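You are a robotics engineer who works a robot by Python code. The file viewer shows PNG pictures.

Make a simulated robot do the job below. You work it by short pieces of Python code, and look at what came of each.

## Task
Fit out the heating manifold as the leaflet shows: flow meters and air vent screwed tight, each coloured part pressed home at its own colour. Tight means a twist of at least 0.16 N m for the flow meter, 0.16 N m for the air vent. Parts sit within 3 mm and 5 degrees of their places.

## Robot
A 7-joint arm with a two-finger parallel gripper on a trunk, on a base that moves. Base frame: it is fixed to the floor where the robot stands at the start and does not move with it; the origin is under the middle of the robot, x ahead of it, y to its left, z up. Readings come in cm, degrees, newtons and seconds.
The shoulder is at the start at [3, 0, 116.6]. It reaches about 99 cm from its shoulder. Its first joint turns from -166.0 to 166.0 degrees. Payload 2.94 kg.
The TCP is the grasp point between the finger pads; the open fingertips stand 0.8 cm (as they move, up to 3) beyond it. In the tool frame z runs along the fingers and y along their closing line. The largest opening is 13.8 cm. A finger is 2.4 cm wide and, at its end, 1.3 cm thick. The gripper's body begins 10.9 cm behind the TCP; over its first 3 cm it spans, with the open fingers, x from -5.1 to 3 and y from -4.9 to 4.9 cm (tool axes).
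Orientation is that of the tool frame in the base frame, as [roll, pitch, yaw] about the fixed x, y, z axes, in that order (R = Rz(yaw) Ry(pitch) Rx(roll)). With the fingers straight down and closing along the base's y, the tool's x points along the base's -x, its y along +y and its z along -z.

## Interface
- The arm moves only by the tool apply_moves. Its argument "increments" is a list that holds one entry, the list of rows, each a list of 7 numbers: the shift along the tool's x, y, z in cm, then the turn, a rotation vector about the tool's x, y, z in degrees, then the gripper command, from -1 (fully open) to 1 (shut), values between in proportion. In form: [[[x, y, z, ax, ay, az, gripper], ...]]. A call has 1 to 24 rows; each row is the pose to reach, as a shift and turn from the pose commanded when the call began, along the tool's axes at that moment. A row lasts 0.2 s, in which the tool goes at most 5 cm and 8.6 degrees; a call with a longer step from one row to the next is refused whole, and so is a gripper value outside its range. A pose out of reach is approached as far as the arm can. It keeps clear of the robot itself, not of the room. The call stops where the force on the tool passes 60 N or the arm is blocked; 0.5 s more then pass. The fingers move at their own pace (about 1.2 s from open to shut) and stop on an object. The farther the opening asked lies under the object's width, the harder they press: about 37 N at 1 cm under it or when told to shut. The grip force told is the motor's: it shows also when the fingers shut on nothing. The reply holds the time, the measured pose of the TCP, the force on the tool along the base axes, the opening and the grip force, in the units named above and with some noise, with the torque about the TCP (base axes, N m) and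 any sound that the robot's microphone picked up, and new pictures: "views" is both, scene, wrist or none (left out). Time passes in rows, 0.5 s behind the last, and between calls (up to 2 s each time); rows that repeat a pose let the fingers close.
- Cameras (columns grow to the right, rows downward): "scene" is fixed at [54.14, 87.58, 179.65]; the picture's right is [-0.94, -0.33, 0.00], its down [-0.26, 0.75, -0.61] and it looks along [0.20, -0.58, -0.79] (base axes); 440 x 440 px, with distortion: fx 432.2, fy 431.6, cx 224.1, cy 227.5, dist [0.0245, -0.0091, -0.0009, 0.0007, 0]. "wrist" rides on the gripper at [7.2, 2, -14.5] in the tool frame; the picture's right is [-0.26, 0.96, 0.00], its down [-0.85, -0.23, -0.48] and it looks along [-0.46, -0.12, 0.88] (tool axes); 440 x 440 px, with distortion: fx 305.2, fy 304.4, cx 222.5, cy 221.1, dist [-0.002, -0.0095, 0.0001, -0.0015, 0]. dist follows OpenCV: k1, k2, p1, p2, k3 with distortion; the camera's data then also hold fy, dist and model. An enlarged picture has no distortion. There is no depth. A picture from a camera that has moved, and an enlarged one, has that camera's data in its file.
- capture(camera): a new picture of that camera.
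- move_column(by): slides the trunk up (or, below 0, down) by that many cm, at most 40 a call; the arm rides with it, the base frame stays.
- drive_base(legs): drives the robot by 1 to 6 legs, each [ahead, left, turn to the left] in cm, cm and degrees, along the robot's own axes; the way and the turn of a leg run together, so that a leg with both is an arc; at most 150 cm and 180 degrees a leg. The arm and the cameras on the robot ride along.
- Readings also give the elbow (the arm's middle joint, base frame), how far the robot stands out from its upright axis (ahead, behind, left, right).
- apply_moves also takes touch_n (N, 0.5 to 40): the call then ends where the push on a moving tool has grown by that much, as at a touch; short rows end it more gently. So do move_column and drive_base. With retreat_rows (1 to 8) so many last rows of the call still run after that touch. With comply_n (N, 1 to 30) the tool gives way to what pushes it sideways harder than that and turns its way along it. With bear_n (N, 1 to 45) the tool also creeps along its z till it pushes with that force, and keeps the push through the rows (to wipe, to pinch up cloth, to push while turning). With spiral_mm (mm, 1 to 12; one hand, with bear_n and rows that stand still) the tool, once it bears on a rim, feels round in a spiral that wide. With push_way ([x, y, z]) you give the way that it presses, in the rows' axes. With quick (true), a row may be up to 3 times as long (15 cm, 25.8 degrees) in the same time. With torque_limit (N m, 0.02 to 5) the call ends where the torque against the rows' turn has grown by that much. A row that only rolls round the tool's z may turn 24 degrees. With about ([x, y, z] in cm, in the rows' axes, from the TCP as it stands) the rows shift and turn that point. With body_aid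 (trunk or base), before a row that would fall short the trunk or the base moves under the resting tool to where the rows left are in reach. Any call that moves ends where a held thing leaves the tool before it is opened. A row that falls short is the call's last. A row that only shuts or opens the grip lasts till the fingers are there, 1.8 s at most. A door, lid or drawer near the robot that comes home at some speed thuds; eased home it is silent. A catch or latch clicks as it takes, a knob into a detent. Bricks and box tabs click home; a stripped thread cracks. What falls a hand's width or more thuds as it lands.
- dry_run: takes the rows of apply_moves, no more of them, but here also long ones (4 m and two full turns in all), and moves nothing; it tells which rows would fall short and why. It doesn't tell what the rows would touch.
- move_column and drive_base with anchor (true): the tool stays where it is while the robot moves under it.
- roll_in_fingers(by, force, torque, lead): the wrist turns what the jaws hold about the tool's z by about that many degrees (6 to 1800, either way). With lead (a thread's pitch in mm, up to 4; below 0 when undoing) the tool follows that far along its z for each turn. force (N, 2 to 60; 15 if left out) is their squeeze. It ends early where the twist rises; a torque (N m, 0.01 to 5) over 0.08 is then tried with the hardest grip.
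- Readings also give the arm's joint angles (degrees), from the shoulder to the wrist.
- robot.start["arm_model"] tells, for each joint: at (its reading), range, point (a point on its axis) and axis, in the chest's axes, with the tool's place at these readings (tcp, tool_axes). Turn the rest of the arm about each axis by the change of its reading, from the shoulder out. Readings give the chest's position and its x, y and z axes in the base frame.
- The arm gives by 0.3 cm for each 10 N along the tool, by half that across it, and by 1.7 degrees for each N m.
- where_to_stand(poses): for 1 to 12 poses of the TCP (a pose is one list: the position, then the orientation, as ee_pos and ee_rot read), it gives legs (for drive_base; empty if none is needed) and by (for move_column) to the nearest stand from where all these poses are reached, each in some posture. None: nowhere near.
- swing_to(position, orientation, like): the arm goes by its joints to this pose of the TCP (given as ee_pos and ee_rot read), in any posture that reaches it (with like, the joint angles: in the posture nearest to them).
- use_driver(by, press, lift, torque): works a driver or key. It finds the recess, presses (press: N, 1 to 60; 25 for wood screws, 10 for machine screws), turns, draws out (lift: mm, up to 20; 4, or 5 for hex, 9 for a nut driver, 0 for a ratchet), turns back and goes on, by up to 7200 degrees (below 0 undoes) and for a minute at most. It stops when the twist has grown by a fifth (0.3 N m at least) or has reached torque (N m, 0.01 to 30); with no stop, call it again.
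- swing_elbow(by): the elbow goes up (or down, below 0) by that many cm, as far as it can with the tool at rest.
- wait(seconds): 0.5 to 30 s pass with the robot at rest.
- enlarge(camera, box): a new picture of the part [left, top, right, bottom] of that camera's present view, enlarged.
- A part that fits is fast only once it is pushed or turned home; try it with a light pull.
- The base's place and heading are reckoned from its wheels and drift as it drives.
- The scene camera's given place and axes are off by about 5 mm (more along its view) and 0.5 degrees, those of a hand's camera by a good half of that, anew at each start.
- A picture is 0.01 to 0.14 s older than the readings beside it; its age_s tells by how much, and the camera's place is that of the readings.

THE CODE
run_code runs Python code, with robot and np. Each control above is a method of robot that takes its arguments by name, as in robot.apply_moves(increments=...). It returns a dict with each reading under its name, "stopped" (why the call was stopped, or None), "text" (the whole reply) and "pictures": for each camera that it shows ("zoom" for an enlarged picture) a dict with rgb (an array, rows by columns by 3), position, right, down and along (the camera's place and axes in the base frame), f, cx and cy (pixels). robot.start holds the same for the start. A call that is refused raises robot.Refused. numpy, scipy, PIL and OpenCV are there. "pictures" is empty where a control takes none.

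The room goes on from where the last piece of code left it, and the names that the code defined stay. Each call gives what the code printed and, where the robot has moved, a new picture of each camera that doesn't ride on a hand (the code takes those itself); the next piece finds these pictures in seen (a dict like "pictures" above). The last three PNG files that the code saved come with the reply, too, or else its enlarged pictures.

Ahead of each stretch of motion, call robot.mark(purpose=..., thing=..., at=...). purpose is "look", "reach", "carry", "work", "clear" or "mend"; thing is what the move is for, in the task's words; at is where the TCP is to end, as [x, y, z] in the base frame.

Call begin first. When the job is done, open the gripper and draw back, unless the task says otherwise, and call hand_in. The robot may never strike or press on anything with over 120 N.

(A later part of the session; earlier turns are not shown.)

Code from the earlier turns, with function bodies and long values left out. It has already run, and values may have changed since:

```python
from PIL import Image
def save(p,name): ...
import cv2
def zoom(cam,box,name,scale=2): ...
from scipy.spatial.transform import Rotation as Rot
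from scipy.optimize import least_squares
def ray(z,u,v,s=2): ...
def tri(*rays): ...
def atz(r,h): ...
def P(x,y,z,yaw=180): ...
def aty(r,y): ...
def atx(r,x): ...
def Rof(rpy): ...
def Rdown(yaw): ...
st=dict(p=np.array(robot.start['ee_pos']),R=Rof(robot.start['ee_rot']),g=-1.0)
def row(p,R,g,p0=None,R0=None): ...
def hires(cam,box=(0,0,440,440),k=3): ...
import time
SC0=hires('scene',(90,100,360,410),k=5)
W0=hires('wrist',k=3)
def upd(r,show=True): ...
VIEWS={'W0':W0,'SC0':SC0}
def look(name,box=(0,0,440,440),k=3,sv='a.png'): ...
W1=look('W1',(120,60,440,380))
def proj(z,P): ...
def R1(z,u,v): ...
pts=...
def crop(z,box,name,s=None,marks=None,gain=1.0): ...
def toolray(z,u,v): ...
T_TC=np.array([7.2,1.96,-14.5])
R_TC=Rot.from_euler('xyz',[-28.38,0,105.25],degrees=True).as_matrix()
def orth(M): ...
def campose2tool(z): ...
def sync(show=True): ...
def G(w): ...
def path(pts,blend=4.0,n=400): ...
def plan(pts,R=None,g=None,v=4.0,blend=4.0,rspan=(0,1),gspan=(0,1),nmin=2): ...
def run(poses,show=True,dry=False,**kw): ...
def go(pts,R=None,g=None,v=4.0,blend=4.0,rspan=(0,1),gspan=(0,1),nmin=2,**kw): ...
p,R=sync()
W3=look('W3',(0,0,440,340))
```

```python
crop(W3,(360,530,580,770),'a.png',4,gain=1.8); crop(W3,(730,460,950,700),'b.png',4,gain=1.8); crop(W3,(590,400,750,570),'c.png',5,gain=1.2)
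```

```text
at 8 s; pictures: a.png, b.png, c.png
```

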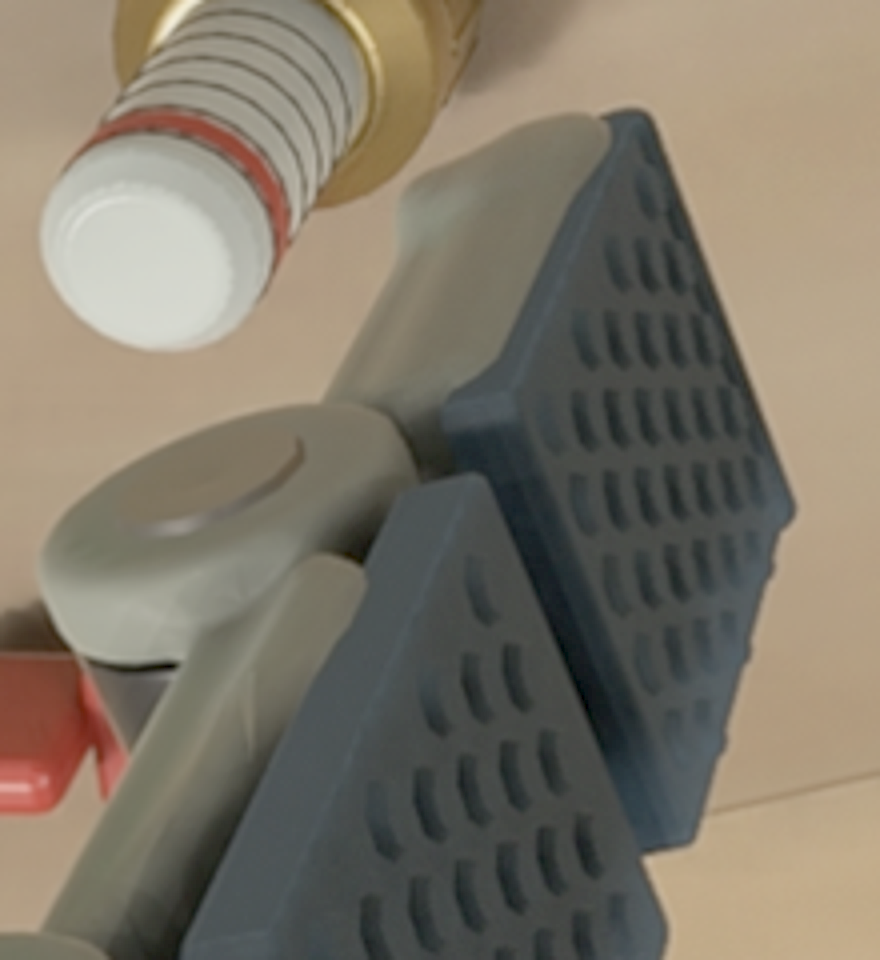

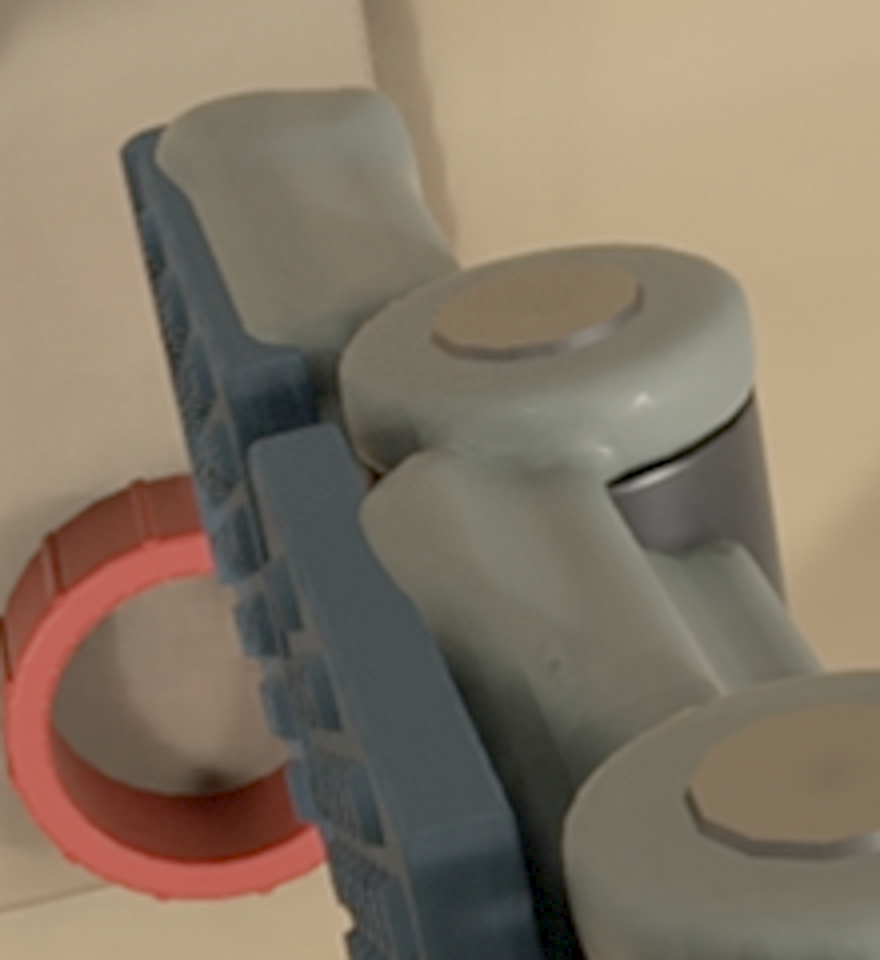

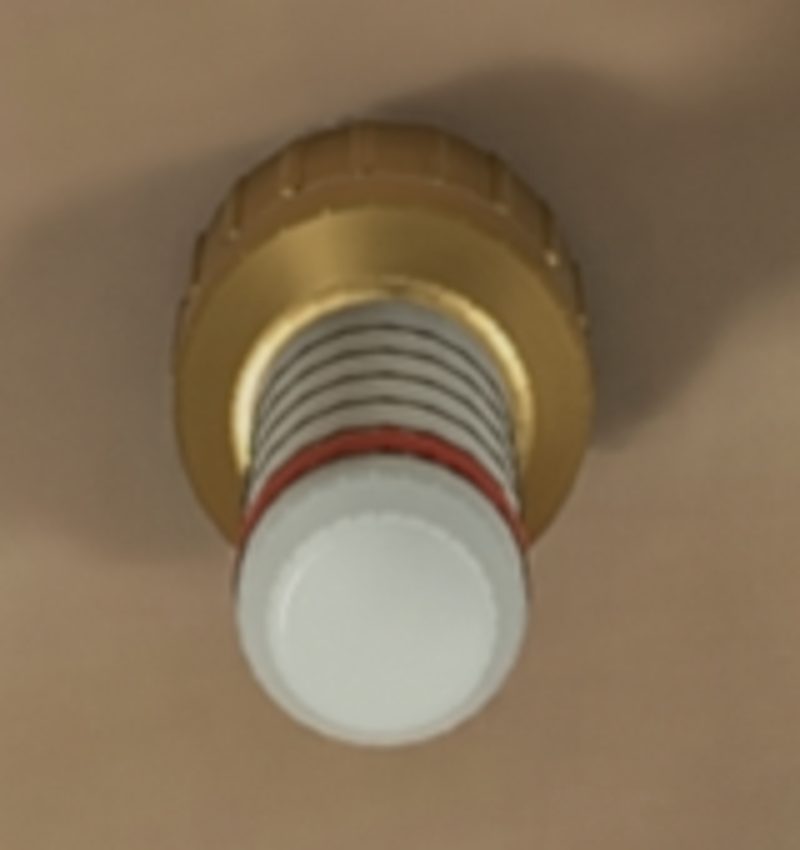

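```python
def c2f(box,s,u,v): return (box[0]+(u+.5)/s-.5, box[1]+(v+.5)/s-.5)
add=dict(orange=dict(W2=(250,240)),yellow=dict(W2=(464,204),SC0=(865,389)),green=dict(W2=(560,335),W3=(126,283),SC0=(760,388)),
 p1=dict(W2=(313,378)),p5=dict(W2=(814,235),SC0=(697,589),W3=(577,145)),p6=dict(W2=(472,333),W1=(610,427)),p7=dict(W2=(639,285),SC0=(743,488),W3=(315,229)),
 rth=dict(W2=(46,383)),bth=dict(W2=(137,531)),vt=dict(W2=(200,707)),fm2=dict(W2=(696,523),W3=(397,596)),g1=dict(W2=(480,47)),
 p8=dict(W2=(387,109),W1=(593,266),SC0=(938,431)),p9=dict(W2=(573,48),W1=(752,226),SC0=(900,528)),p10=dict(W2=(210,165),W1=(440,305),SC0=(973,342)),
 vs=dict(W2=(1167,379),W3=(1112,335),SC0=(499,598)),vf=dict(W2=(1160,373),W3=(1098,328),SC0=(501,607)),fm1=dict(W3=(666.5,524.5),SC0=(535,480)),fm3=dict(W3=(149,657)))
for k,v in add.items(): pts.setdefault(k,{}).update(v)
bL,bR=(360,530),(730,460)
FING=[('W3','tn',-1,c2f(bL,4,648,113)),('W3','tf',-1,c2f(bL,4,796,512)),('W3','bf',-1,c2f(bL,4,695,845)),('W3','bn',-1,c2f(bL,4,515,400)),
 ('W3','tn',1,c2f(bR,4,122,146)),('W3','bn',1,c2f(bR,4,226,385)),('W3','cap',-1,c2f(bL,4,208,478)),('W3','cap',1,c2f(bR,4,537,305)),
 ('W3','cap2',-1,(328,795)),('W3','cap2',1,(938,652)),('W2','cap',-1,(392,565)),('W2','cap',1,(883,440)),('W2','cap2',-1,(303,707)),('W2','cap2',1,(964,554)),
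 ('W0','cap',-1,(97,781)),('W0','cap',1,(1235,508))]
for n,uv in dict(tn=(556,108),tf=(775,515),bf=(500,950),bn=(218,515)).items(): FING.append(('W0',n,-1,c2f((140,630),4,*uv)))
for n,uv in dict(tn=(122,148),tf=(163,657),bf=(515,987),bn=(500,410)).items(): FING.append(('W0',n,1,c2f((1000,430),4,*uv)))
CAL=np.zeros(6); SCAL=np.zeros(6)
def pose(z,cal=None,scal=None,d=None):
    cal=CAL if cal is None else cal; scal=SCAL if scal is None else scal
    if z.get('cam','wrist')=='scene':
        if 'Rc0' not in z: z['Rc0']=orth(np.array([z['right'],z['down'],z['along']]).T)
        return z['position']+scal[:3], Rot.from_rotvec(scal[3:],degrees=True).as_matrix()@z['Rc0']
    if 'pt' not in z: z['pt'],z['Rt']=campose2tool(z)
    p,R=z['pt'],z['Rt']
    if d is None: d=z.get('d')
    if d is not None: p=p+d[:3]; R=Rot.from_rotvec(d[3:],degrees=True).as_matrix()@R
    return p+R@(T_TC+cal[:3]), R@Rot.from_rotvec(cal[3:],degrees=True).as_matrix()@R_TC
def pj(z,P,ps=None):
    o,Rc=ps or pose(z); q=(np.atleast_2d(P)-o)@Rc
    return np.stack([z['cx']+z['f']*q[:,0]/q[:,2],z['cy']+z['f']*q[:,1]/q[:,2]],-1)
def RY(z,u,v,ps=None):
    o,Rc=ps or pose(z); d=Rc@np.array([(u-z['cx'])/z['f'],(v-z['cy'])/z['f'],1]); return o,d/np.linalg.norm(d)
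def tpose(cal=None):
    cal=CAL if cal is None else cal
    return T_TC+cal[:3],Rot.from_rotvec(cal[3:],degrees=True).as_matrix()@R_TC
W0['w']=13.8
def fingres(cal,fp):
    hw,L,dl,c,a,b,c2,a2,b2,z0,z2,z3=fp; out=[]; ps=tpose(cal)
    for vn,k,sg,uv in FING:
        z=VIEWS[vn]; w={'W0':13.8,'W2':5.48,'W3':4.81}[vn]; zt={'W0':z0,'W2':z2,'W3':z3}[vn]
        if k=='cap': X=[c,sg*(w/2+a),zt-b]
        elif k=='cap2': X=[c2,sg*(w/2+a2),zt-b2]
        else: X=[hw if k[1]=='n' else -hw,sg*(w/2+dl),zt if k[0]=='t' else zt-L]
        out+=list((pj(z,X,ps)[0]-uv)/1.2)
    out+=[(z0-0.78)/0.04,(hw-1.17)/0.04,(dl-0.02)/0.05]
    return np.array(out)
names=list(pts); X0=np.array([tri(*[R1(VIEWS[k],*uv) for k,uv in pts[n].items()])[0] for n in names])
wv=['W1','W2','W3']
def res(x,sp=0.03,sr=0.04):
    cal,scal,fp=x[:6],x[6:12],x[12:24]; D=x[24:24+6*len(wv)].reshape(-1,6); X=x[24+6*len(wv):].reshape(-1,3)
    ps={v:pose(VIEWS[v],cal,scal,D[i]) for i,v in enumerate(wv)}; ps['SC0']=pose(SC0,cal,scal)
    out=[]
    for n,Xi in zip(names,X):
        for v,uv in pts[n].items(): out+=list(pj(VIEWS[v],Xi,ps[v])[0]-uv)
    return np.r_[out,fingres(cal,fp),cal[:3]/0.3,cal[3:]/0.3,scal[:3]/1.0,scal[3:]/0.7,(D[:,:3]/sp).ravel(),(D[:,3:]/sr).ravel()]
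x0=np.r_[np.zeros(12),1.2,3.5,0,1.3,1,4.5,1.4,1.5,9,.8,2.9,2.9,np.zeros(6*len(wv)),X0.ravel()]
sol=least_squares(res,x0,loss='soft_l1'); x=sol.x
cov=np.linalg.inv(sol.jac.T@sol.jac); sd=np.sqrt(np.diag(cov))
print('cal',x[:6],sd[:6]); print('scal',x[6:12],sd[6:12]); print('fing',x[12:24]); print(x[24:24+6*len(wv)].reshape(-1,6))
rr=res(x); i=0
LM={}
for n,Xi,s_ in zip(names,x[24+6*len(wv):].reshape(-1,3),sd[24+6*len(wv):].reshape(-1,3)):
    m=2*len(pts[n]); print(n,Xi,s_,rr[i:i+m].round(1)); i+=m; LM[n]=Xi
print(fingres(x[:6],x[12:24]).round(1))
CAL,SCAL=x[:6].copy(),x[6:12].copy(); xs1=x.copy()
```

```text
cal [-0.28  0.12  0.14 -0.15  0.11 -0.12] [0.05 0.04 0.11 0.12 0.14 0.07]
scal [-0.09 -0.46  0.51  0.5  -0.26  0.73] [0.43 0.38 0.43 0.23 0.25 0.11]
fing [1.17 3.39 0.14 1.36 1.41 3.81 1.34 1.52 7.8  0.78 2.96 2.94]
[[-0.    0.01  0.01  0.01  0.    0.01]
 [ 0.07 -0.09  0.01 -0.03 -0.03  0.  ]
 [-0.05  0.03 -0.02  0.01  0.01 -0.02]]
purple [ 61.75 -13.08  90.2 ] [0.1  0.08 0.19] [0.5 0.2 0.1 0.4]
orange [72.88 -5.83 89.92] [0.1  0.08 0.17] [ 0.3  3.5  0.5  0.2 -0.8  0.4]
rth [ 75.96 -17.91  88.34] [0.11 0.1  0.16] [ 0.3  0.5  0.1  0.4 -0.2  0.1]
bth [ 83.41 -17.85  88.34] [0.12 0.11 0.16] [ 0.2  0.1 -0.   0.1  0.1  0.1]
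rr2 [ 68.63 -16.2   86.28] [0.12 0.09 0.19] [-0.1 -0.  -0.  -0.1]
rr3 [63.   11.05 86.45] [0.11 0.08 0.17] [0.2 0.1 0.  0.2]
g1 [68.75  4.62 86.02] [0.11 0.08 0.18] [-0.9 -0.7 -1.   0.3  0.7 -1.5]
g2 [65.36 -0.57 86.05] [0.11 0.08 0.17] [0. 0. 0. 0.]
g3 [59.97 -4.02 86.07] [0.11 0.08 0.18] [-0.3 -0.1 -0.  -0.2]
p1 [79.35 -7.84 85.52] [0.12 0.09 0.16] [ 0.1  0.1  0.3 -0.8 -0.3  0.8]
p2 [60.87 -7.91 85.58] [0.11 0.08 0.19] [0.4 0.2 0.1 0.3]
p3 [60.83  0.07 85.54] [0.11 0.08 0.18] [-0.1 -0.1 -0.  -0.1]
p4 [69.77 16.05 85.71] [0.12 0.08 0.17] [-0.4 -0.2 -0.1 -0.4]
vt [ 91.93 -17.86  91.12] [0.13 0.11 0.16] [-0.6 -0.5  0.1 -0.  -0.1 -0.6]
fm4 [88.88 -7.89 90.97] [0.13 0.09 0.15] [-0.1 -0.1  0.  -0.1]
fm3 [88.82  0.08 90.9 ] [0.11 0.09 0.14] [ 0.   0.7  0.1 -0.  -0.2  0.2]
fm2 [88.81  8.09 91.04] [0.12 0.07 0.15] [-0.6  0.5  0.2  0.9 -0.3  1.1 -0.2 -1.8]
c1 [ 97.83 -22.69  84.85] [0.17 0.14 0.2 ] [ 0.  0. -0.  0.]
c2 [ 54.13 -22.89  84.99] [0.11 0.11 0.26] [-1.1 -0.2 -0.2 -0.6]
yellow [73.8   2.9  90.61] [0.1  0.08 0.18] [0.  0.1 0.1 0. ]
green [79.42  4.84 90.71] [0.1  0.08 0.17] [-0.4  0.7  0.7 -0.4  0.8 -1.1]
p5 [79.24 16.07 85.54] [0.11 0.07 0.17] [ 0.7  0.1  0.1  0.3 -0.5  0.1]
p6 [79.34  0.07 85.36] [0.12 0.08 0.19] [-0.1  0.2  0.1 -0.3]
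p7 [79.26  8.07 85.55] [0.11 0.08 0.17] [-0.5  0.3  0.2 -0.4  0.5 -0.2]
p8 [69.83  0.07 85.66] [0.11 0.07 0.16] [-0.  -0.1 -0.   0.4  0.1  0.2]
p9 [69.79  8.06 85.7 ] [0.11 0.07 0.16] [-0.2  0.9  0.4 -0.6  0.4  0.1]
p10 [69.83 -7.93 85.57] [0.11 0.08 0.17] [ 0.8  0.  -0.3 -0.   0.6 -0.7]
vs [86.08 26.7  94.47] [0.11 0.07 0.16] [ 0.6 -0.1 -0.3  0.2  0.3  0.1]
vf [86.03 26.71 93.79] [0.11 0.07 0.16] [-1.1 -0.5  0.6  0.2  0.  -0.2]
fm1 [88.76 16.1  91.17] [0.13 0.07 0.2 ] [-0.1 -0.5 -1.4 -0.4]
[-2.4 -0.2 -2.8 -1.2  1.9  0.8  1.9  0.5  2.7 -1.7 -2.3  0.9 -0.2  0.5 -0.6  0.6  0.1 -0.8 -0.3  0.3 -0.6 -2.  -0.1 -0.4 -0.1  0.5  0.4 -0.1  4.   0.7  0.8
 -0.4 -1.3  0.3 -2.4 -1.3  0.4  2.4  1.1 -0.6  2.3 -1.4  1.8 -5.1 -1.5  1.3 -2.3  1.  -0.   0.1  2.5]
at 8 s; pictures: none, as the robot has not moved
```

```python
def circ(c,r,n=72,a0=0,a1=360):
    a=np.radians(np.linspace(a0,a1,n,endpoint=(a1-a0)<360)); return np.array(c,float)+np.stack([r*np.cos(a),r*np.sin(a),0*a],-1)
def over(z,C,circles,name=None,half=None,size=600,gain=1.2,extra=None,n=48):
    o,Rc=pose(z); uv=pj(z,C)[0]; dist=((np.array(C)-o)@Rc)[2]
    h=int((half or 3.0)*z['f']/dist); s=max(1,int(round(size/(2*h))))
    box=(int(uv[0])-h,int(uv[1])-h,int(uv[0])+h,int(uv[1])+h)
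    m=[pj(z,circ(c[:3],c[3],n)) for c in circles]
    if extra is not None: m.append(pj(z,extra))
    a=crop(z,box,None,s,np.vstack(m) if m else None,gain); a=cv2.resize(a,(size,size),interpolation=cv2.INTER_AREA)
    if name: Image.fromarray(a).save(name)
    return a
def row_img(ims,name): Image.fromarray(np.hstack(ims)).save(name)
def fmc(x,y,zb): return [(x,y,zb,1.3),(x,y,zb+1.8,1.3),(x,y,zb+2.4,0.85),(x,y,zb+5.9,0.55)]
cs=fmc(88.78,16.1,85.15)
row_img([over(SC0,(88.78,16.1,88),cs,half=3.5),over(W3,(88.78,16.1,88),cs,half=2.5)],'a.png')
cs=fmc(88.82,0.08,85.15)
row_img([over(SC0,(88.82,.08,88),cs,half=3.5),over(W3,(88.82,.08,88),cs,half=3.5),over(W1,(88.82,.08,88),cs,half=3.5)],'b.png')
```

```text
at 8 s; pictures: a.png, b.png
```

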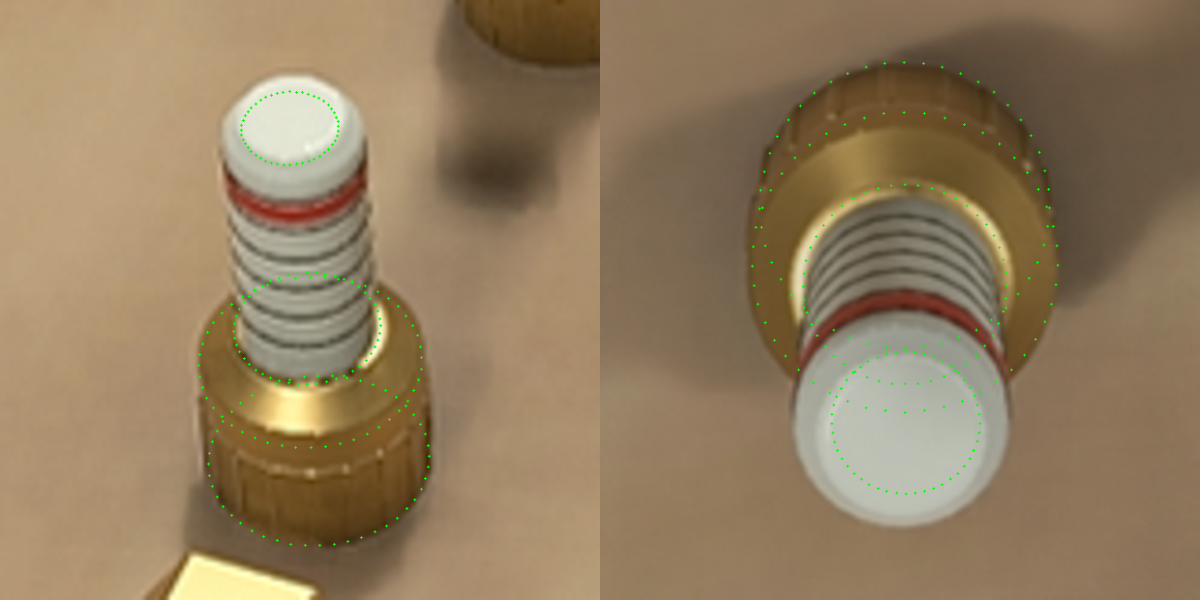

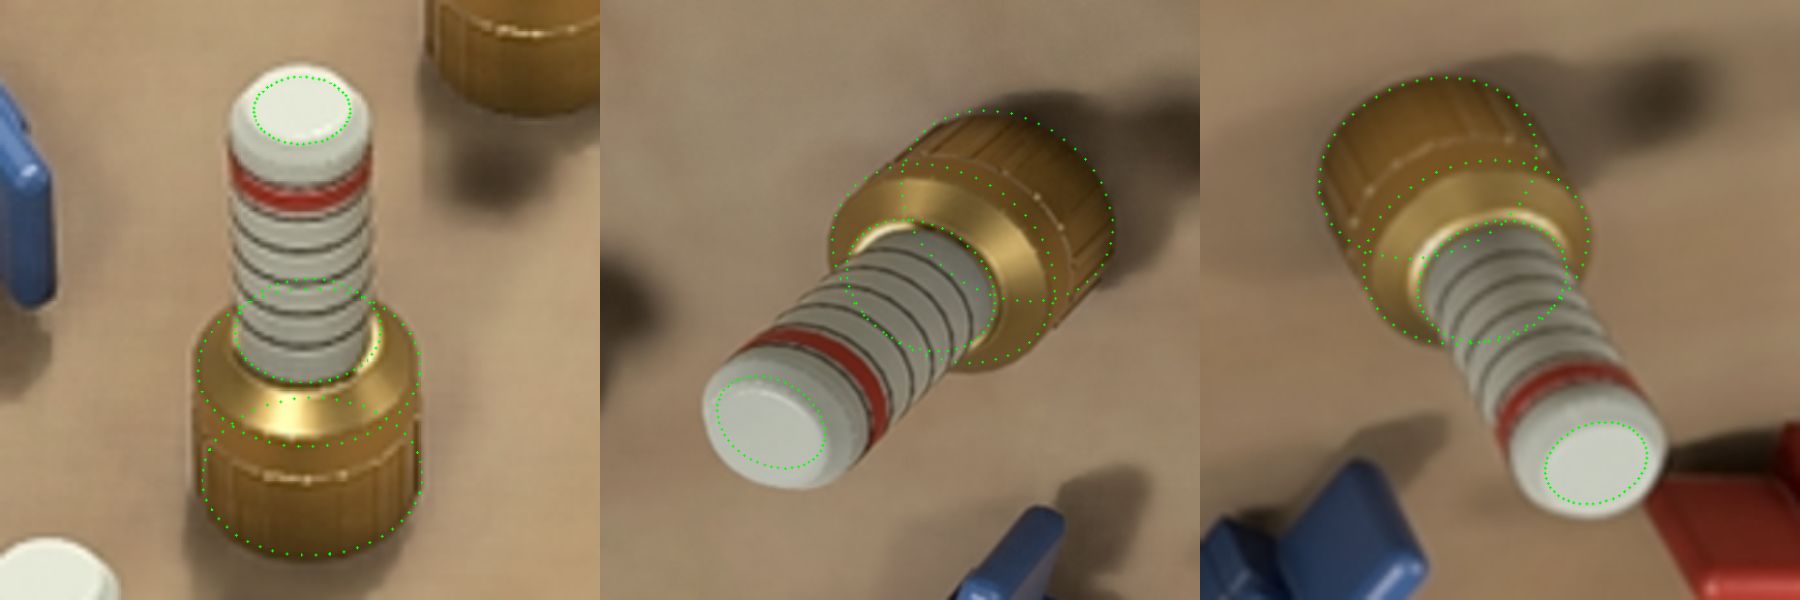

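```python
ZB=85.15
r=go([[88.78,16.08,96],[88.78,16.08,88.65]],Rdown(0),G(4.2),v=3,blend=3)
W4=look('W4',(0,0,440,340),sv='a.png')
cs=fmc(88.78,16.08,ZB)
over(W4,(88.78,16.1,87.5),cs,'b.png',half=3.5,size=900)
```

```text
t 9.5 pos [88.67, 16.13, 88.57] rot [179.8, -0.2, 179.9] F [0.5, 0.2, -0.7] T [-0.02, -0.05, 0.0] w 4.14 gf 0.0 | stop: None {"joints allow a turn about the tool's z of": [200.0, -200.0]}
   cam-based pose [88.72 16.08 88.66] tilt/yaw [ 0.26  0.21 -0.07] ('meas-cmd', array([-0.06, -0.  ,  0.01]), array([ 0.26,  0.21, -0.07]))
W4 (1023, 1322, 3) cam in tool [  7.14   1.89 -14.6 ] rot [-28.35   0.05 105.22] spread [0. 0. 0.]
at 10 s; pictures: scene, a.png, b.png
```

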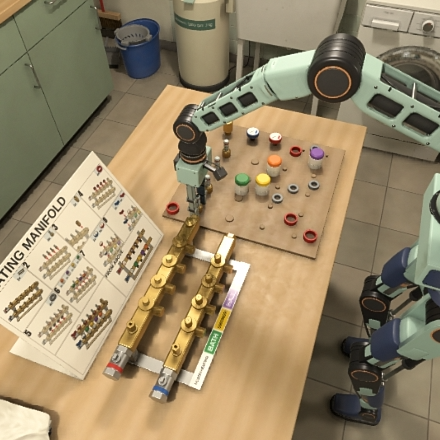

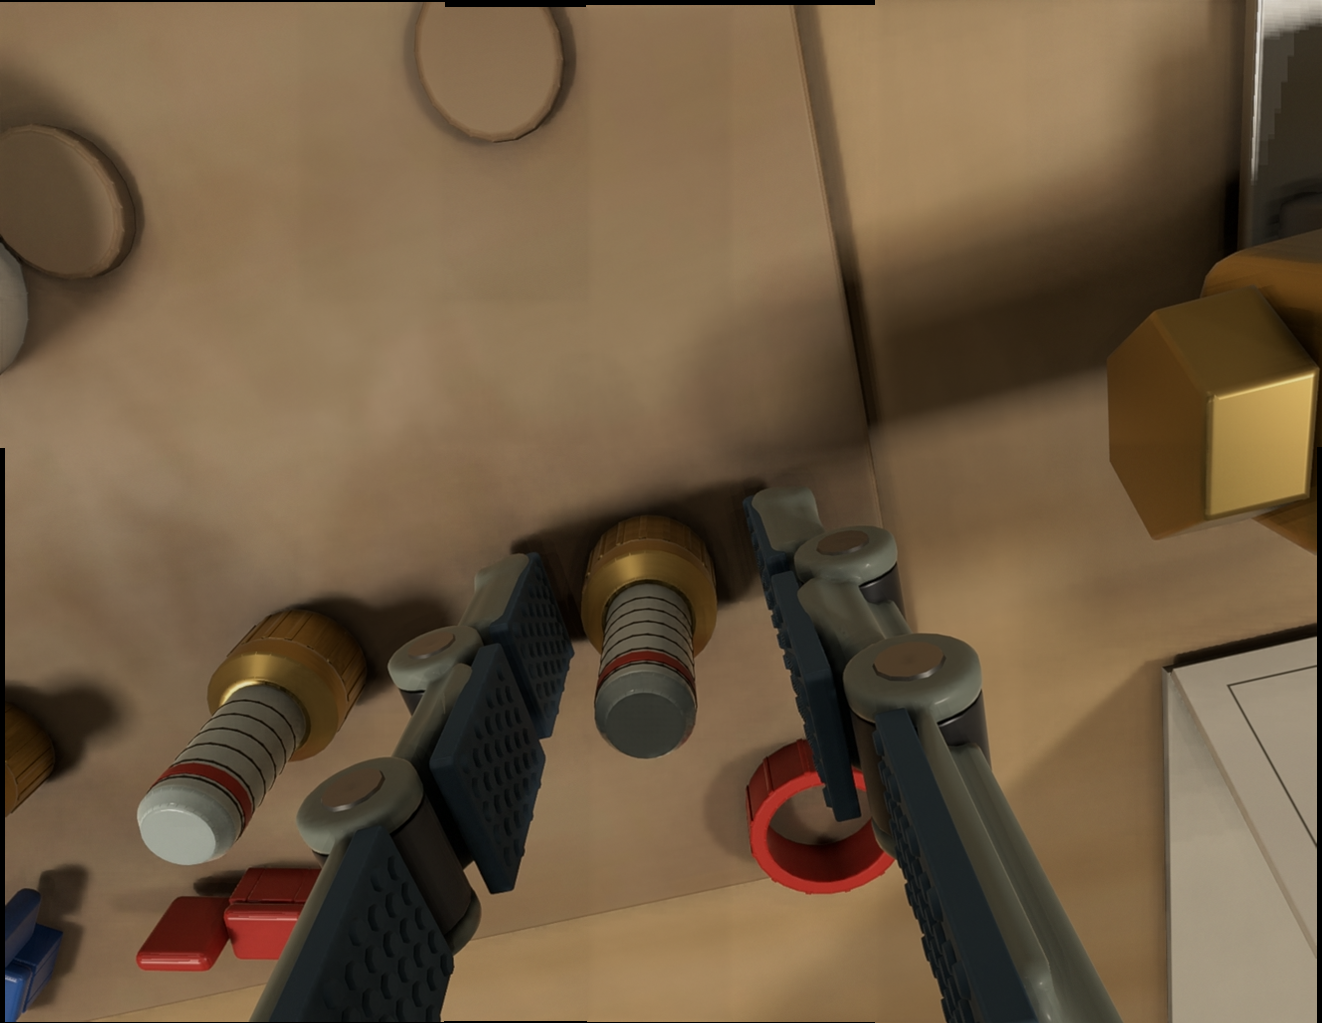

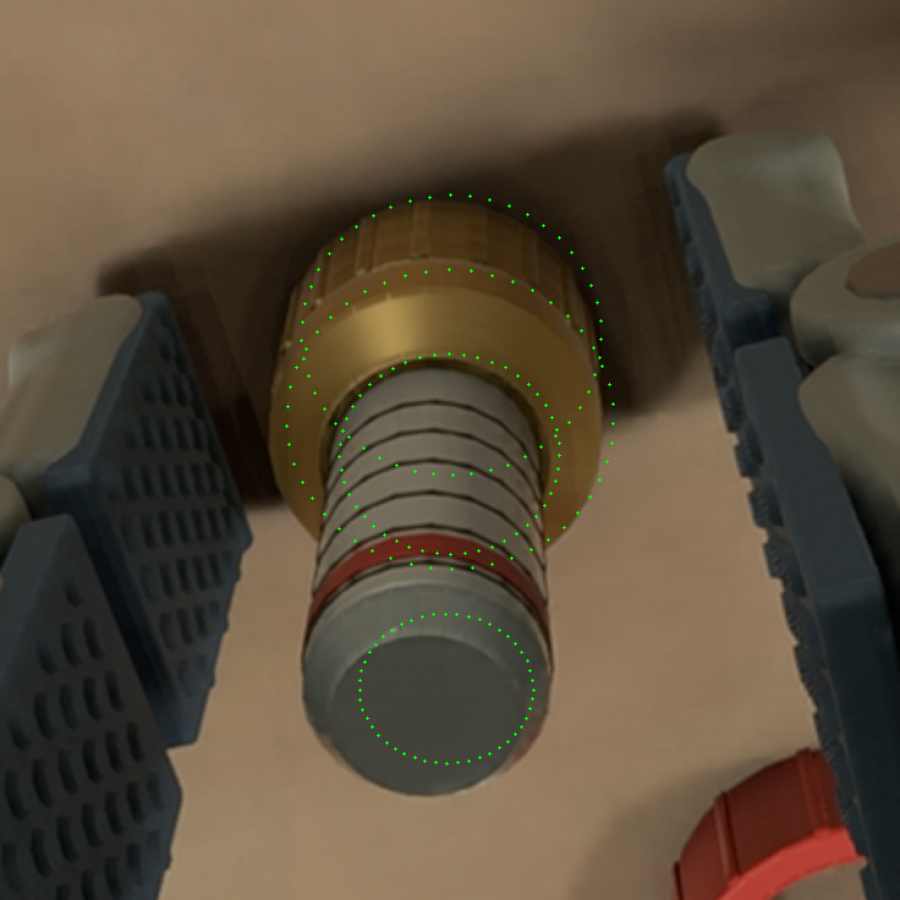

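```python
from scipy.ndimage import map_coordinates, gaussian_filter
def prep(z):
    if 'fl' not in z: z['fl']=gaussian_filter(np.sqrt(z['rgb'].astype(np.float32)/255)*255,(0.7,0.7,0))
    return z['fl']
def edges(z,c,r,mode='edge',arc='all',w=4,n=90,thr=2.0,ps=None,mask=None):
    ps=ps or pose(z); im=prep(z); a=np.linspace(0,2*np.pi,n,endpoint=False)
    az=np.arctan2(ps[0][1]-c[1],ps[0][0]-c[0]); da=np.degrees(np.abs((a-az+np.pi)%(2*np.pi)-np.pi))
    if arc!='all': a=a[(da>=arc[0])&(da<=arc[1])]
    u=np.stack([np.cos(a),np.sin(a),0*a],-1); X=np.array(c)+r*u
    p=pj(z,X,ps); t=pj(z,X+0.01*np.stack([-np.sin(a),np.cos(a),0*a],-1),ps)-p; t/=np.linalg.norm(t,axis=1)[:,None]
    nn=np.stack([t[:,1],-t[:,0]],-1); sg=np.sign(((pj(z,X+0.01*u,ps)-p)*nn).sum(1)); nn*=sg[:,None]
    s=np.arange(-w-1,w+1.01,0.25); prof=0
    for o in(-1,0,1):
        q=p[:,None]+s[None,:,None]*nn[:,None]+o*t[:,None]
        prof=prof+np.stack([map_coordinates(im[...,k],[q[...,1],q[...,0]],order=1,mode='nearest') for k in range(3)],-1)/3
    d=(prof[:,8:]-prof[:,:-8])/2; s2=s[4:-4]
    if mode=='edge': sc=np.linalg.norm(d,axis=2)/1.7
    elif mode=='in': sc=-d.mean(2)    # brighter inside
    elif mode=='out': sc=d.mean(2)
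    elif mode=='dark': L=prof.mean(2); sc=(L[:,8:]+L[:,:-8]-2*L[:,4:-4])*2
    elif mode=='light': L=prof.mean(2); sc=-(L[:,8:]+L[:,:-8]-2*L[:,4:-4])*2
    i=sc.argmax(1); m=sc.max(1); ok=(m>thr)&(i>0)&(i<len(s2)-1)&(p[:,0]>10)&(p[:,1]>10)&(p[:,0]<im.shape[1]-10)&(p[:,1]<im.shape[0]-10)
    e=p+s2[i][:,None]*nn
    if mask is not None: ok&=~mask[np.clip(p[:,1].astype(int),0,im.shape[0]-1),np.clip(p[:,0].astype(int),0,im.shape[1]-1)]
    return u[ok],nn[ok],e[ok]
def fmask(z):
    """where the fingers are, from the finger model"""
    if z.get('cam')=='scene': return None
    if 'mask' in z: return z['mask']
    w=z['w']; zt=ZT(w); m=np.zeros(z['rgb'].shape[:2],np.uint8); ps=tpose()
    for sg in(-1,1):
        for (z1,z0,t1,hx) in[(zt,zt-3,1.5,1.25),(zt-2.7,zt-9,2.8,1.45),(zt-9,-11,3.2,1.5)]:
            X=np.array([[x,sg*(w/2+y),zz] for x in(-hx,hx) for y in(-0.05,t1) for zz in(z0,z1)])
            cv2.fillConvexPoly(m,cv2.convexHull(pj(z,X,ps).astype(np.int32)),1)
    z['mask']=cv2.dilate(m,np.ones((5,5),np.uint8))>0; return z['mask']
def ZT(w): return float(np.interp(w,[0,2,3,4,5,5.5,8,13.8],[2.95,3.0,3.0,2.98,2.94,2.9,2.55,0.8]))
# models: ring name -> [height, radius, mode, arc]
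MOD=dict(
 fm=dict(bot=[0,1.32,'edge',(0,70)],sh=[2.05,1.31,'edge',(85,125)],cap=[5.65,0.80,'edge',(100,180)]),
 grey=dict(o=[0.9,1.62,'edge','all'],i=[0.9,0.85,'in' and 'out','all']),
 red=dict(o=[1.35,1.78,'edge','all'],i=[1.35,1.42,'edge','all']),
 th=dict(face=[3.2,1.65,'in','all']),
 act=dict(top=[5.55,1.65,'in','all'],o=[5.15,2.08,'edge',(100,180)]),
 vseat=dict(fl=[0,1.42,'dark',(0,180)],top=[0.68,0.58,'dark','all']))
def show(z,X,model,half=2.6,size=450,E=None,gain=1.2,dz=0):
    cs=[(X[0],X[1],X[2]+v[0],v[1]) for v in MOD[model].values()]
    return over(z,np.array(X)+[0,0,np.mean([v[0] for v in MOD[model].values()])+dz],cs,half=half,size=size,gain=gain,n=36)
OBJ=dict(fm1=('fm',[88.78,16.08,ZB]),fm2=('fm',[88.8,8.08,ZB]),fm3=('fm',[88.82,0.08,ZB]),fm4=('fm',[88.86,-7.9,ZB]),rr1=('red',[95.1,17.9,ZB]),
  g1=('grey',[68.75,4.62,ZB]),g2=('grey',[65.36,-.57,ZB]),g3=('grey',[59.97,-4.02,ZB]),rr2=('red',[68.6,-16.2,ZB]),rr3=('red',[63,11.05,ZB]),
  rth=('th',[75.96,-17.91,ZB]),bth=('th',[83.41,-17.85,ZB]),green=('act',[79.42,4.84,ZB]),yellow=('act',[73.8,2.9,ZB]),orange=('act',[72.85,-5.8,ZB]),purple=('act',[61.75,-13.08,ZB]),
  vseat=('vseat',[86.05,26.7,93.79]))
OBJ={k:[m,np.array(x,float)] for k,(m,x) in OBJ.items()}
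for n,uv,h in[('rr1',(413,535),1.35),('rr4',(1100,675),1.35)]:
    X=atz(RY(SC0,*uv),ZB+h); X[2]=ZB; OBJ[n]=['red',X]
X=atz(RY(W1,193,238),ZB+.9); X[2]=ZB; OBJ['g4']=['grey',X]
for i,v in enumerate(wv): VIEWS[v]['d']=xs1[24+6*i:30+6*i].copy()
def S_(v,n,**k): return show(VIEWS[v],OBJ[n][1],OBJ[n][0],**k)
Image.fromarray(np.vstack([np.hstack([S_('SC0','g1'),S_('SC0','rr3'),S_('SC0','rth'),S_('SC0','green')]),np.hstack([S_('W1','g1'),S_('W1','rr3'),S_('W2','rth'),S_('W2','green')]),np.hstack([S_('SC0','vseat'),S_('W3','vseat'),S_('SC0','orange'),S_('W2','orange')])])).save('a.png')
print(OBJ['rr1'],OBJ['rr4'],OBJ['g4'])
```

```text
['red', array([95.42, 18.54, 85.15])] ['red', array([56.67, 15.01, 85.15])] ['grey', array([ 63.09, -19.32,  85.15])]
at 10 s; pictures: a.png
```

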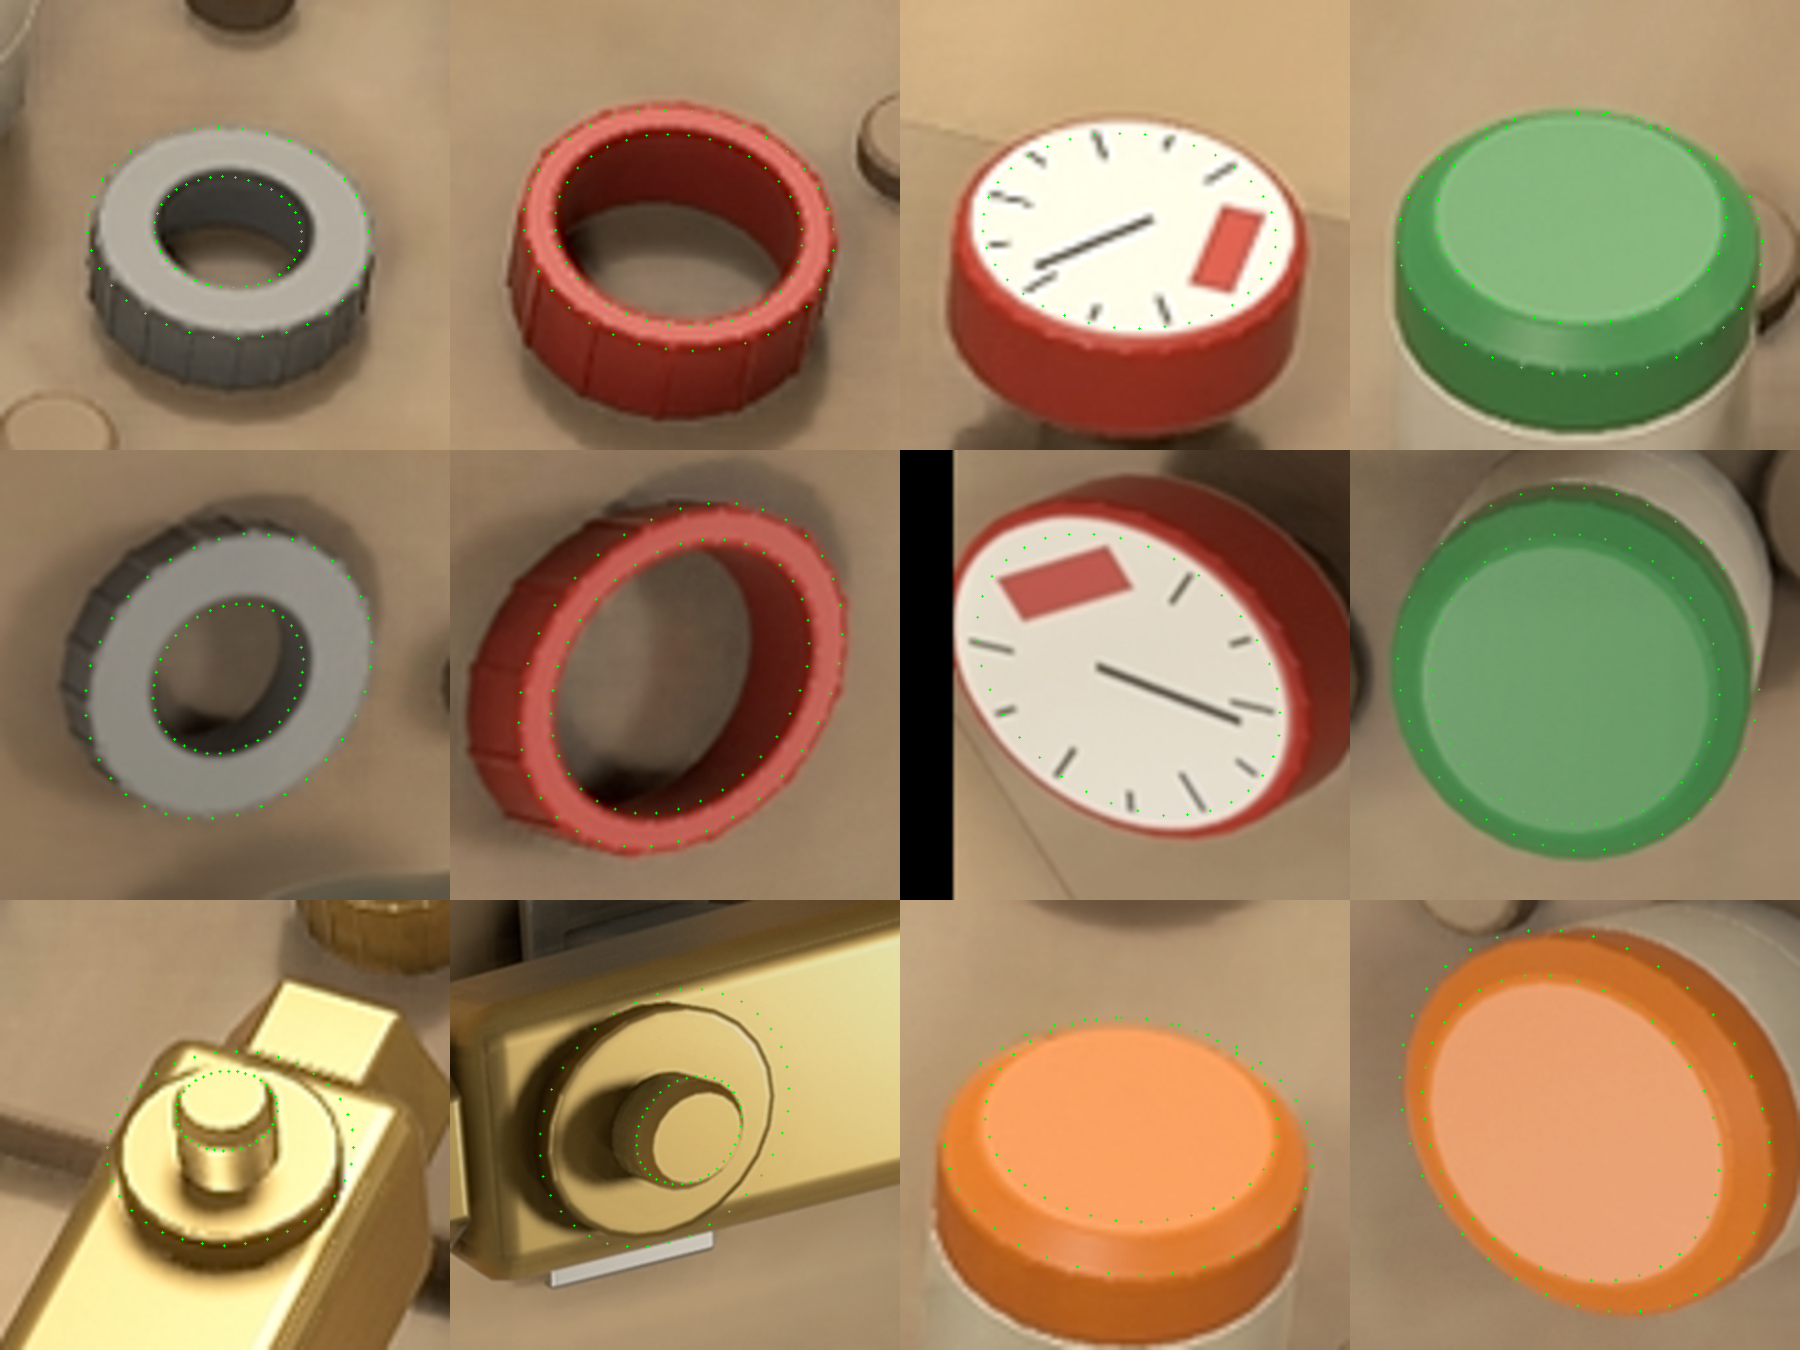

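```python
MOD['th']['face'][1]=1.83; MOD['grey']['o'][1]=1.57; MOD['grey']['i'][1]=0.9; MOD['red']['i'][1]=1.45; MOD['act']['top'][1]=1.6; MOD['act']['o'][1]=2.05
MOD['vseat']=dict(fl=[0,1.27,'dark',(60,180)],top=[1.0,0.5,'in','all'])
OBJ['vseat'][1][:]=[86.05,26.7,93.6]
MOD['peg']=dict(top=[0.37,1.1,'edge','all'])
OBS=dict(SC0='fm1 fm2 fm3 fm4 rr1 rr2 rr3 rr4 g1 g2 g3 rth bth green yellow orange purple vseat',
 W1='fm2 fm3 fm4 rr2 rr3 g1 g2 g3 g4 rth bth orange purple', W2='fm2 rr2 g1 rth bth green yellow orange vseat', W3='fm1 fm2 fm3 rr1 green vseat', W4='fm1 fm2 rr1')
OBS={k:v.split() for k,v in OBS.items()}
def collect(views,w,objs=None):
    E=[]
    for v in views:
        z=VIEWS[v]; ps=pose(z); m=fmask(z)
        for n in OBS[v]:
            if objs and n not in objs: continue
            mod,X=OBJ[n]
            for rn,(h,r,mode,arc) in MOD[mod].items():
                u,nn,e=edges(z,X+[0,0,h],r,mode,arc,w,ps=ps,mask=m)
                if len(u)>4: E.append((v,n,rn,u,nn,e))
    return E
def BA(views,objs,freemod=(),freeview=None,ws=(5,3,2),sp=0.1,sr=0.2,fixz=None,freescene=True,verbose=True,zshare=True,fscale=False):
    global SCAL
    freeview=views if freeview is None else freeview
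    for w in ws:
        E=collect(views,w); par=[]; idx={}
        def addp(k,val): idx[k]=slice(len(par),len(par)+len(val)); par.extend(val)
        for n in objs: addp(('o',n),list(OBJ[n][1]))
        for m in freemod:
            for rn,v in MOD[m].items(): addp(('m',m,rn),v[:2])
        for v in freeview: addp(('v',v),list(SCAL) if VIEWS[v].get('cam')=='scene' else list(VIEWS[v].get('d',np.zeros(6))))
        x0=np.array(par)
        def f(x,split=False):
            ps={}
            for v in views:
                z=VIEWS[v]
                if ('v',v) in idx: ps[v]=pose(z,scal=x[idx['v',v]]) if z.get('cam')=='scene' else pose(z,d=x[idx['v',v]])
                else: ps[v]=pose(z)
            out=[]
            for v,n,rn,u,nn,e in E:
                mod,X=OBJ[n]; X=x[idx['o',n]] if ('o',n) in idx else X
                h,r=x[idx['m',mod,rn]] if ('m',mod,rn) in idx else MOD[mod][rn][:2]
                rr=((pj(VIEWS[v],X+[0,0,h]+r*u,ps[v])-e)*nn).sum(1)
                out.append(rr if split else np.sign(rr)*np.sqrt(np.log1p((rr/0.7)**2))*0.5)
            if split: return out
            for v in freeview:
                d=x[idx['v',v]]; out.append(d/([1,1,1,.7,.7,.7] if VIEWS[v].get('cam')=='scene' else [sp]*3+[sr]*3))
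            for m in freemod:
                for j,(rn,v) in enumerate(MOD[m].items()): out.append([(x[idx['m',m,rn]][0]-v[0])/(0.002 if v[0]==0 else 0.3)])
            b=[x[idx['o',n]][2] for n in objs if OBJ[n][1][2]<87]
            if zshare and len(b)>1: out.append((np.array(b)-np.mean(b))/0.03)
            return np.concatenate(out)
        s=least_squares(f,x0,max_nfev=12); x=s.x
        for n in objs: OBJ[n][1]=x[idx['o',n]].copy()
        for m in freemod:
            for rn,v in MOD[m].items(): v[:2]=[0 if v[0]==0 else float(x[idx['m',m,rn]][0]),float(x[idx['m',m,rn]][1])]
        for v in freeview:
            if VIEWS[v].get('cam')=='scene': SCAL=x[idx['v',v]].copy()
            else: VIEWS[v]['d']=x[idx['v',v]].copy()
    if verbose:
        sd=np.sqrt(np.diag(np.linalg.pinv(s.jac.T@s.jac))); rs=f(x,True)
        for v in views: print(v,x[idx['v',v]] if ('v',v) in idx else '','med',round(float(np.median(np.abs(np.concatenate([r for r,e in zip(rs,E) if e[0]==v])))),2))
        for n in objs: print(n,OBJ[n][1],sd[idx['o',n]],{e[0]+e[2]:(len(r),round(float(np.median(np.abs(r))),1)) for r,e in zip(rs,E) if e[1]==n and np.median(np.abs(r))>0.7})
        for m in freemod: print(m,{k:np.round(v[:2],2).tolist() for k,v in MOD[m].items()})
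W4['d']=np.array([-0.05,0.11,0,0,0,0.])
t0=time.time()
BA(list(OBS),list(OBJ),freemod=['fm','grey','red','th','act','vseat'],ws=(6,4,3,2)); print(time.time()-t0)
```

```text
SC0 [ 0.23  0.06 -0.03  0.14 -0.23  0.6 ] med 0.24
W1 [-0.02  0.01 -0.01 -0.17 -0.14 -0.  ] med 0.25
W2 [ 0.02 -0.09  0.   -0.24 -0.21  0.03] med 0.23
W3 [-0.01 -0.01 -0.02 -0.12 -0.11 -0.07] med 0.25
W4 [-0.    0.08  0.03 -0.07 -0.01 -0.01] med 0.3
fm1 [88.83 16.02 85.13] [0.07 0.06 0.1 ] {}
fm2 [88.86  8.02 85.12] [0.07 0.06 0.1 ] {}
fm3 [88.89  0.02 85.12] [0.07 0.06 0.1 ] {}
fm4 [88.92 -7.99 85.11] [0.07 0.07 0.11] {}
rr1 [95.55 18.42 85.12] [0.08 0.06 0.11] {}
g1 [68.76  4.52 85.12] [0.05 0.06 0.11] {}
g2 [65.41 -0.67 85.12] [0.06 0.06 0.11] {}
g3 [60.01 -4.16 85.13] [0.06 0.07 0.11] {}
rr2 [ 68.68 -16.31  85.11] [0.07 0.09 0.11] {}
rr3 [63.12 10.95 85.13] [0.06 0.06 0.11] {}
rth [ 75.97 -18.04  85.12] [0.07 0.09 0.11] {}
bth [ 83.46 -18.01  85.12] [0.07 0.09 0.11] {}
green [79.58  4.57 85.11] [0.06 0.05 0.11] {}
yellow [73.9   2.65 85.12] [0.05 0.06 0.11] {}
orange [72.96 -5.96 85.12] [0.06 0.07 0.11] {'W1top': (87, 0.7)}
purple [ 61.79 -13.2   85.13] [0.07 0.08 0.11] {}
vseat [86.17 26.66 93.62] [0.07 0.07 0.09] {}
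rr4 [56.73 14.89 85.12] [0.07 0.07 0.11] {}
g4 [ 63.12 -19.41  85.12] [0.07 0.09 0.11] {}
fm {'bot': [0.0, 1.32], 'sh': [1.96, 1.32], 'cap': [5.87, 0.77]}
grey {'o': [0.95, 1.58], 'i': [0.98, 0.91]}
red {'o': [1.43, 1.79], 'i': [1.38, 1.43]}
th {'face': [3.33, 1.82]}
act {'top': [5.34, 1.65], 'o': [4.98, 2.07]}
vseat {'fl': [0.0, 1.28], 'top': [1.0, 0.48]}
46.722190618515015
at 10 s; pictures: none, as the robot has not moved
```

```python
# fold the common rotation of the views into the camera calibration
dm=np.mean([VIEWS[v]['d'][3:] for v in('W1','W2','W3','W4')],0)
Rn=Rot.from_rotvec(Rdown(0).T@dm,degrees=True)
old={v:pose(VIEWS[v]) for v in('W1','W2','W3','W4')}
print('cal before',CAL, 'dm',dm)
def fitfing(rot):
    def f(y): return np.r_[fingres(np.r_[y[:3],rot],y[3:]),y[:3]/0.3]
    s=least_squares(f,np.r_[CAL[:3],xs1[12:24]],loss='soft_l1'); return s.x,s.cost
rot=(Rn*Rot.from_rotvec(CAL[3:],degrees=True)).as_rotvec(degrees=True)
print(rot,fitfing(rot),fitfing(CAL[3:]))
def tool_of(z):
    o,Rc=pose(z); t,Rtc=tpose(); R=Rc@Rtc.T; return o-R@t,R
def intool(z,X):
    p,R=tool_of(z); return R.T@(np.array(X)-p)
print('fm1 base in tool',intool(W4,OBJ['fm1'][1]), 'nut mid',intool(W4,OBJ['fm1'][1]+[0,0,1.2]))
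```

```text
cal before [-0.28  0.12  0.14 -0.15  0.11 -0.12] dm [-0.15 -0.12 -0.01]
[ 0.01 -0.01 -0.11] (array([-0.25,  0.16,  0.18,  1.17,  3.36,  0.14,  1.36,  1.41,  3.79,  1.32,  1.54,  7.72,  0.78,  2.95,  2.93]), np.float64(38.627329745960274)) (array([-0.27,  0.12,  0.13,  1.18,  3.39,  0.15,  1.36,  1.41,  3.82,  1.34,  1.52,  7.8 ,  0.78,  2.96,  2.94]), np.float64(36.157716027452864))
fm1 base in tool [-0.12 -0.14  3.56] nut mid [-0.11 -0.14  2.36]
at 10 s; pictures: none, as the robot has not moved
```

```python
def setcal(new,views):
    global CAL
    old={v:pose(VIEWS[v]) for v in views}; CAL=np.array(new,float); t,Rtc=tpose()
    for v in views:
        z=VIEWS[v]; o,Rc=old[v]; R=Rc@Rtc.T; p=o-R@t
        z['d']=np.r_[p-z['pt'],Rot.from_matrix(R@z['Rt'].T).as_rotvec(degrees=True)]; z.pop('mask',None)
    m=np.mean([VIEWS[v]['d'][:3] for v in views],0)
    for v in views: VIEWS[v]['d'][:3]-=m
    for n in OBJ: OBJ[n][1]-=m
    SCAL[:3]-=m; print('shift',-m)
setcal([-0.25,0.16,0.18,0.01,-0.01,-0.11],['W1','W2','W3','W4'])
for v in('W1','W2','W3','W4'): print(v,VIEWS[v]['d'])
e=intool(W4,OBJ['fm1'][1]+[0,0,1.2]); print(e,OBJ['fm1'][1],tool_of(W4)[0])
dp=st['Rc']@np.array([e[0],e[1],0]); print(dp)
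pc=st['pc']+dp
r=run([(pc,st['Rc'],G(3.6)),(pc,st['Rc'],G(3.0)),(pc,st['Rc'],G(1.5))])
W5=look('W5',(120,130,320,300),k=4)
```

```text
shift [ 0.   -0.01 -0.02]
W1 [-0.02  0.01 -0.01 -0.02 -0.02  0.01]
W2 [ 0.02 -0.08  0.   -0.09 -0.1   0.04]
W3 [-0.01 -0.01 -0.02  0.03  0.   -0.05]
W4 [-0.    0.08  0.03  0.08  0.1   0.01]
[-0.12 -0.15  2.38] [88.83 16.02 85.11] [88.72 16.16 88.69]
[ 0.12 -0.15 -0.  ]
t 10.6 pos [88.88, 16.03, 88.67] rot [179.8, -0.2, 179.9] F [0.9, -0.1, -0.5] T [0.0, -0.01, 0.0] w 2.65 gf 36.7 | stop: None {'mean force': [-0.02, 0.08, 0.44], "joints allow a turn about the tool's z of": [200.0, -200.0]}
   cam-based pose [88.88 15.95 88.73] tilt/yaw [ 0.12  0.22 -0.15] ('meas-cmd', array([-0.02,  0.02,  0.08]), array([ 0.12,  0.22, -0.15]))
W5 (680, 798, 3) cam in tool [  7.19   1.91 -14.56] rot [-28.38  -0.09 105.3 ] spread [0. 0. 0.]
at 11 s; pictures: scene, a.png
```

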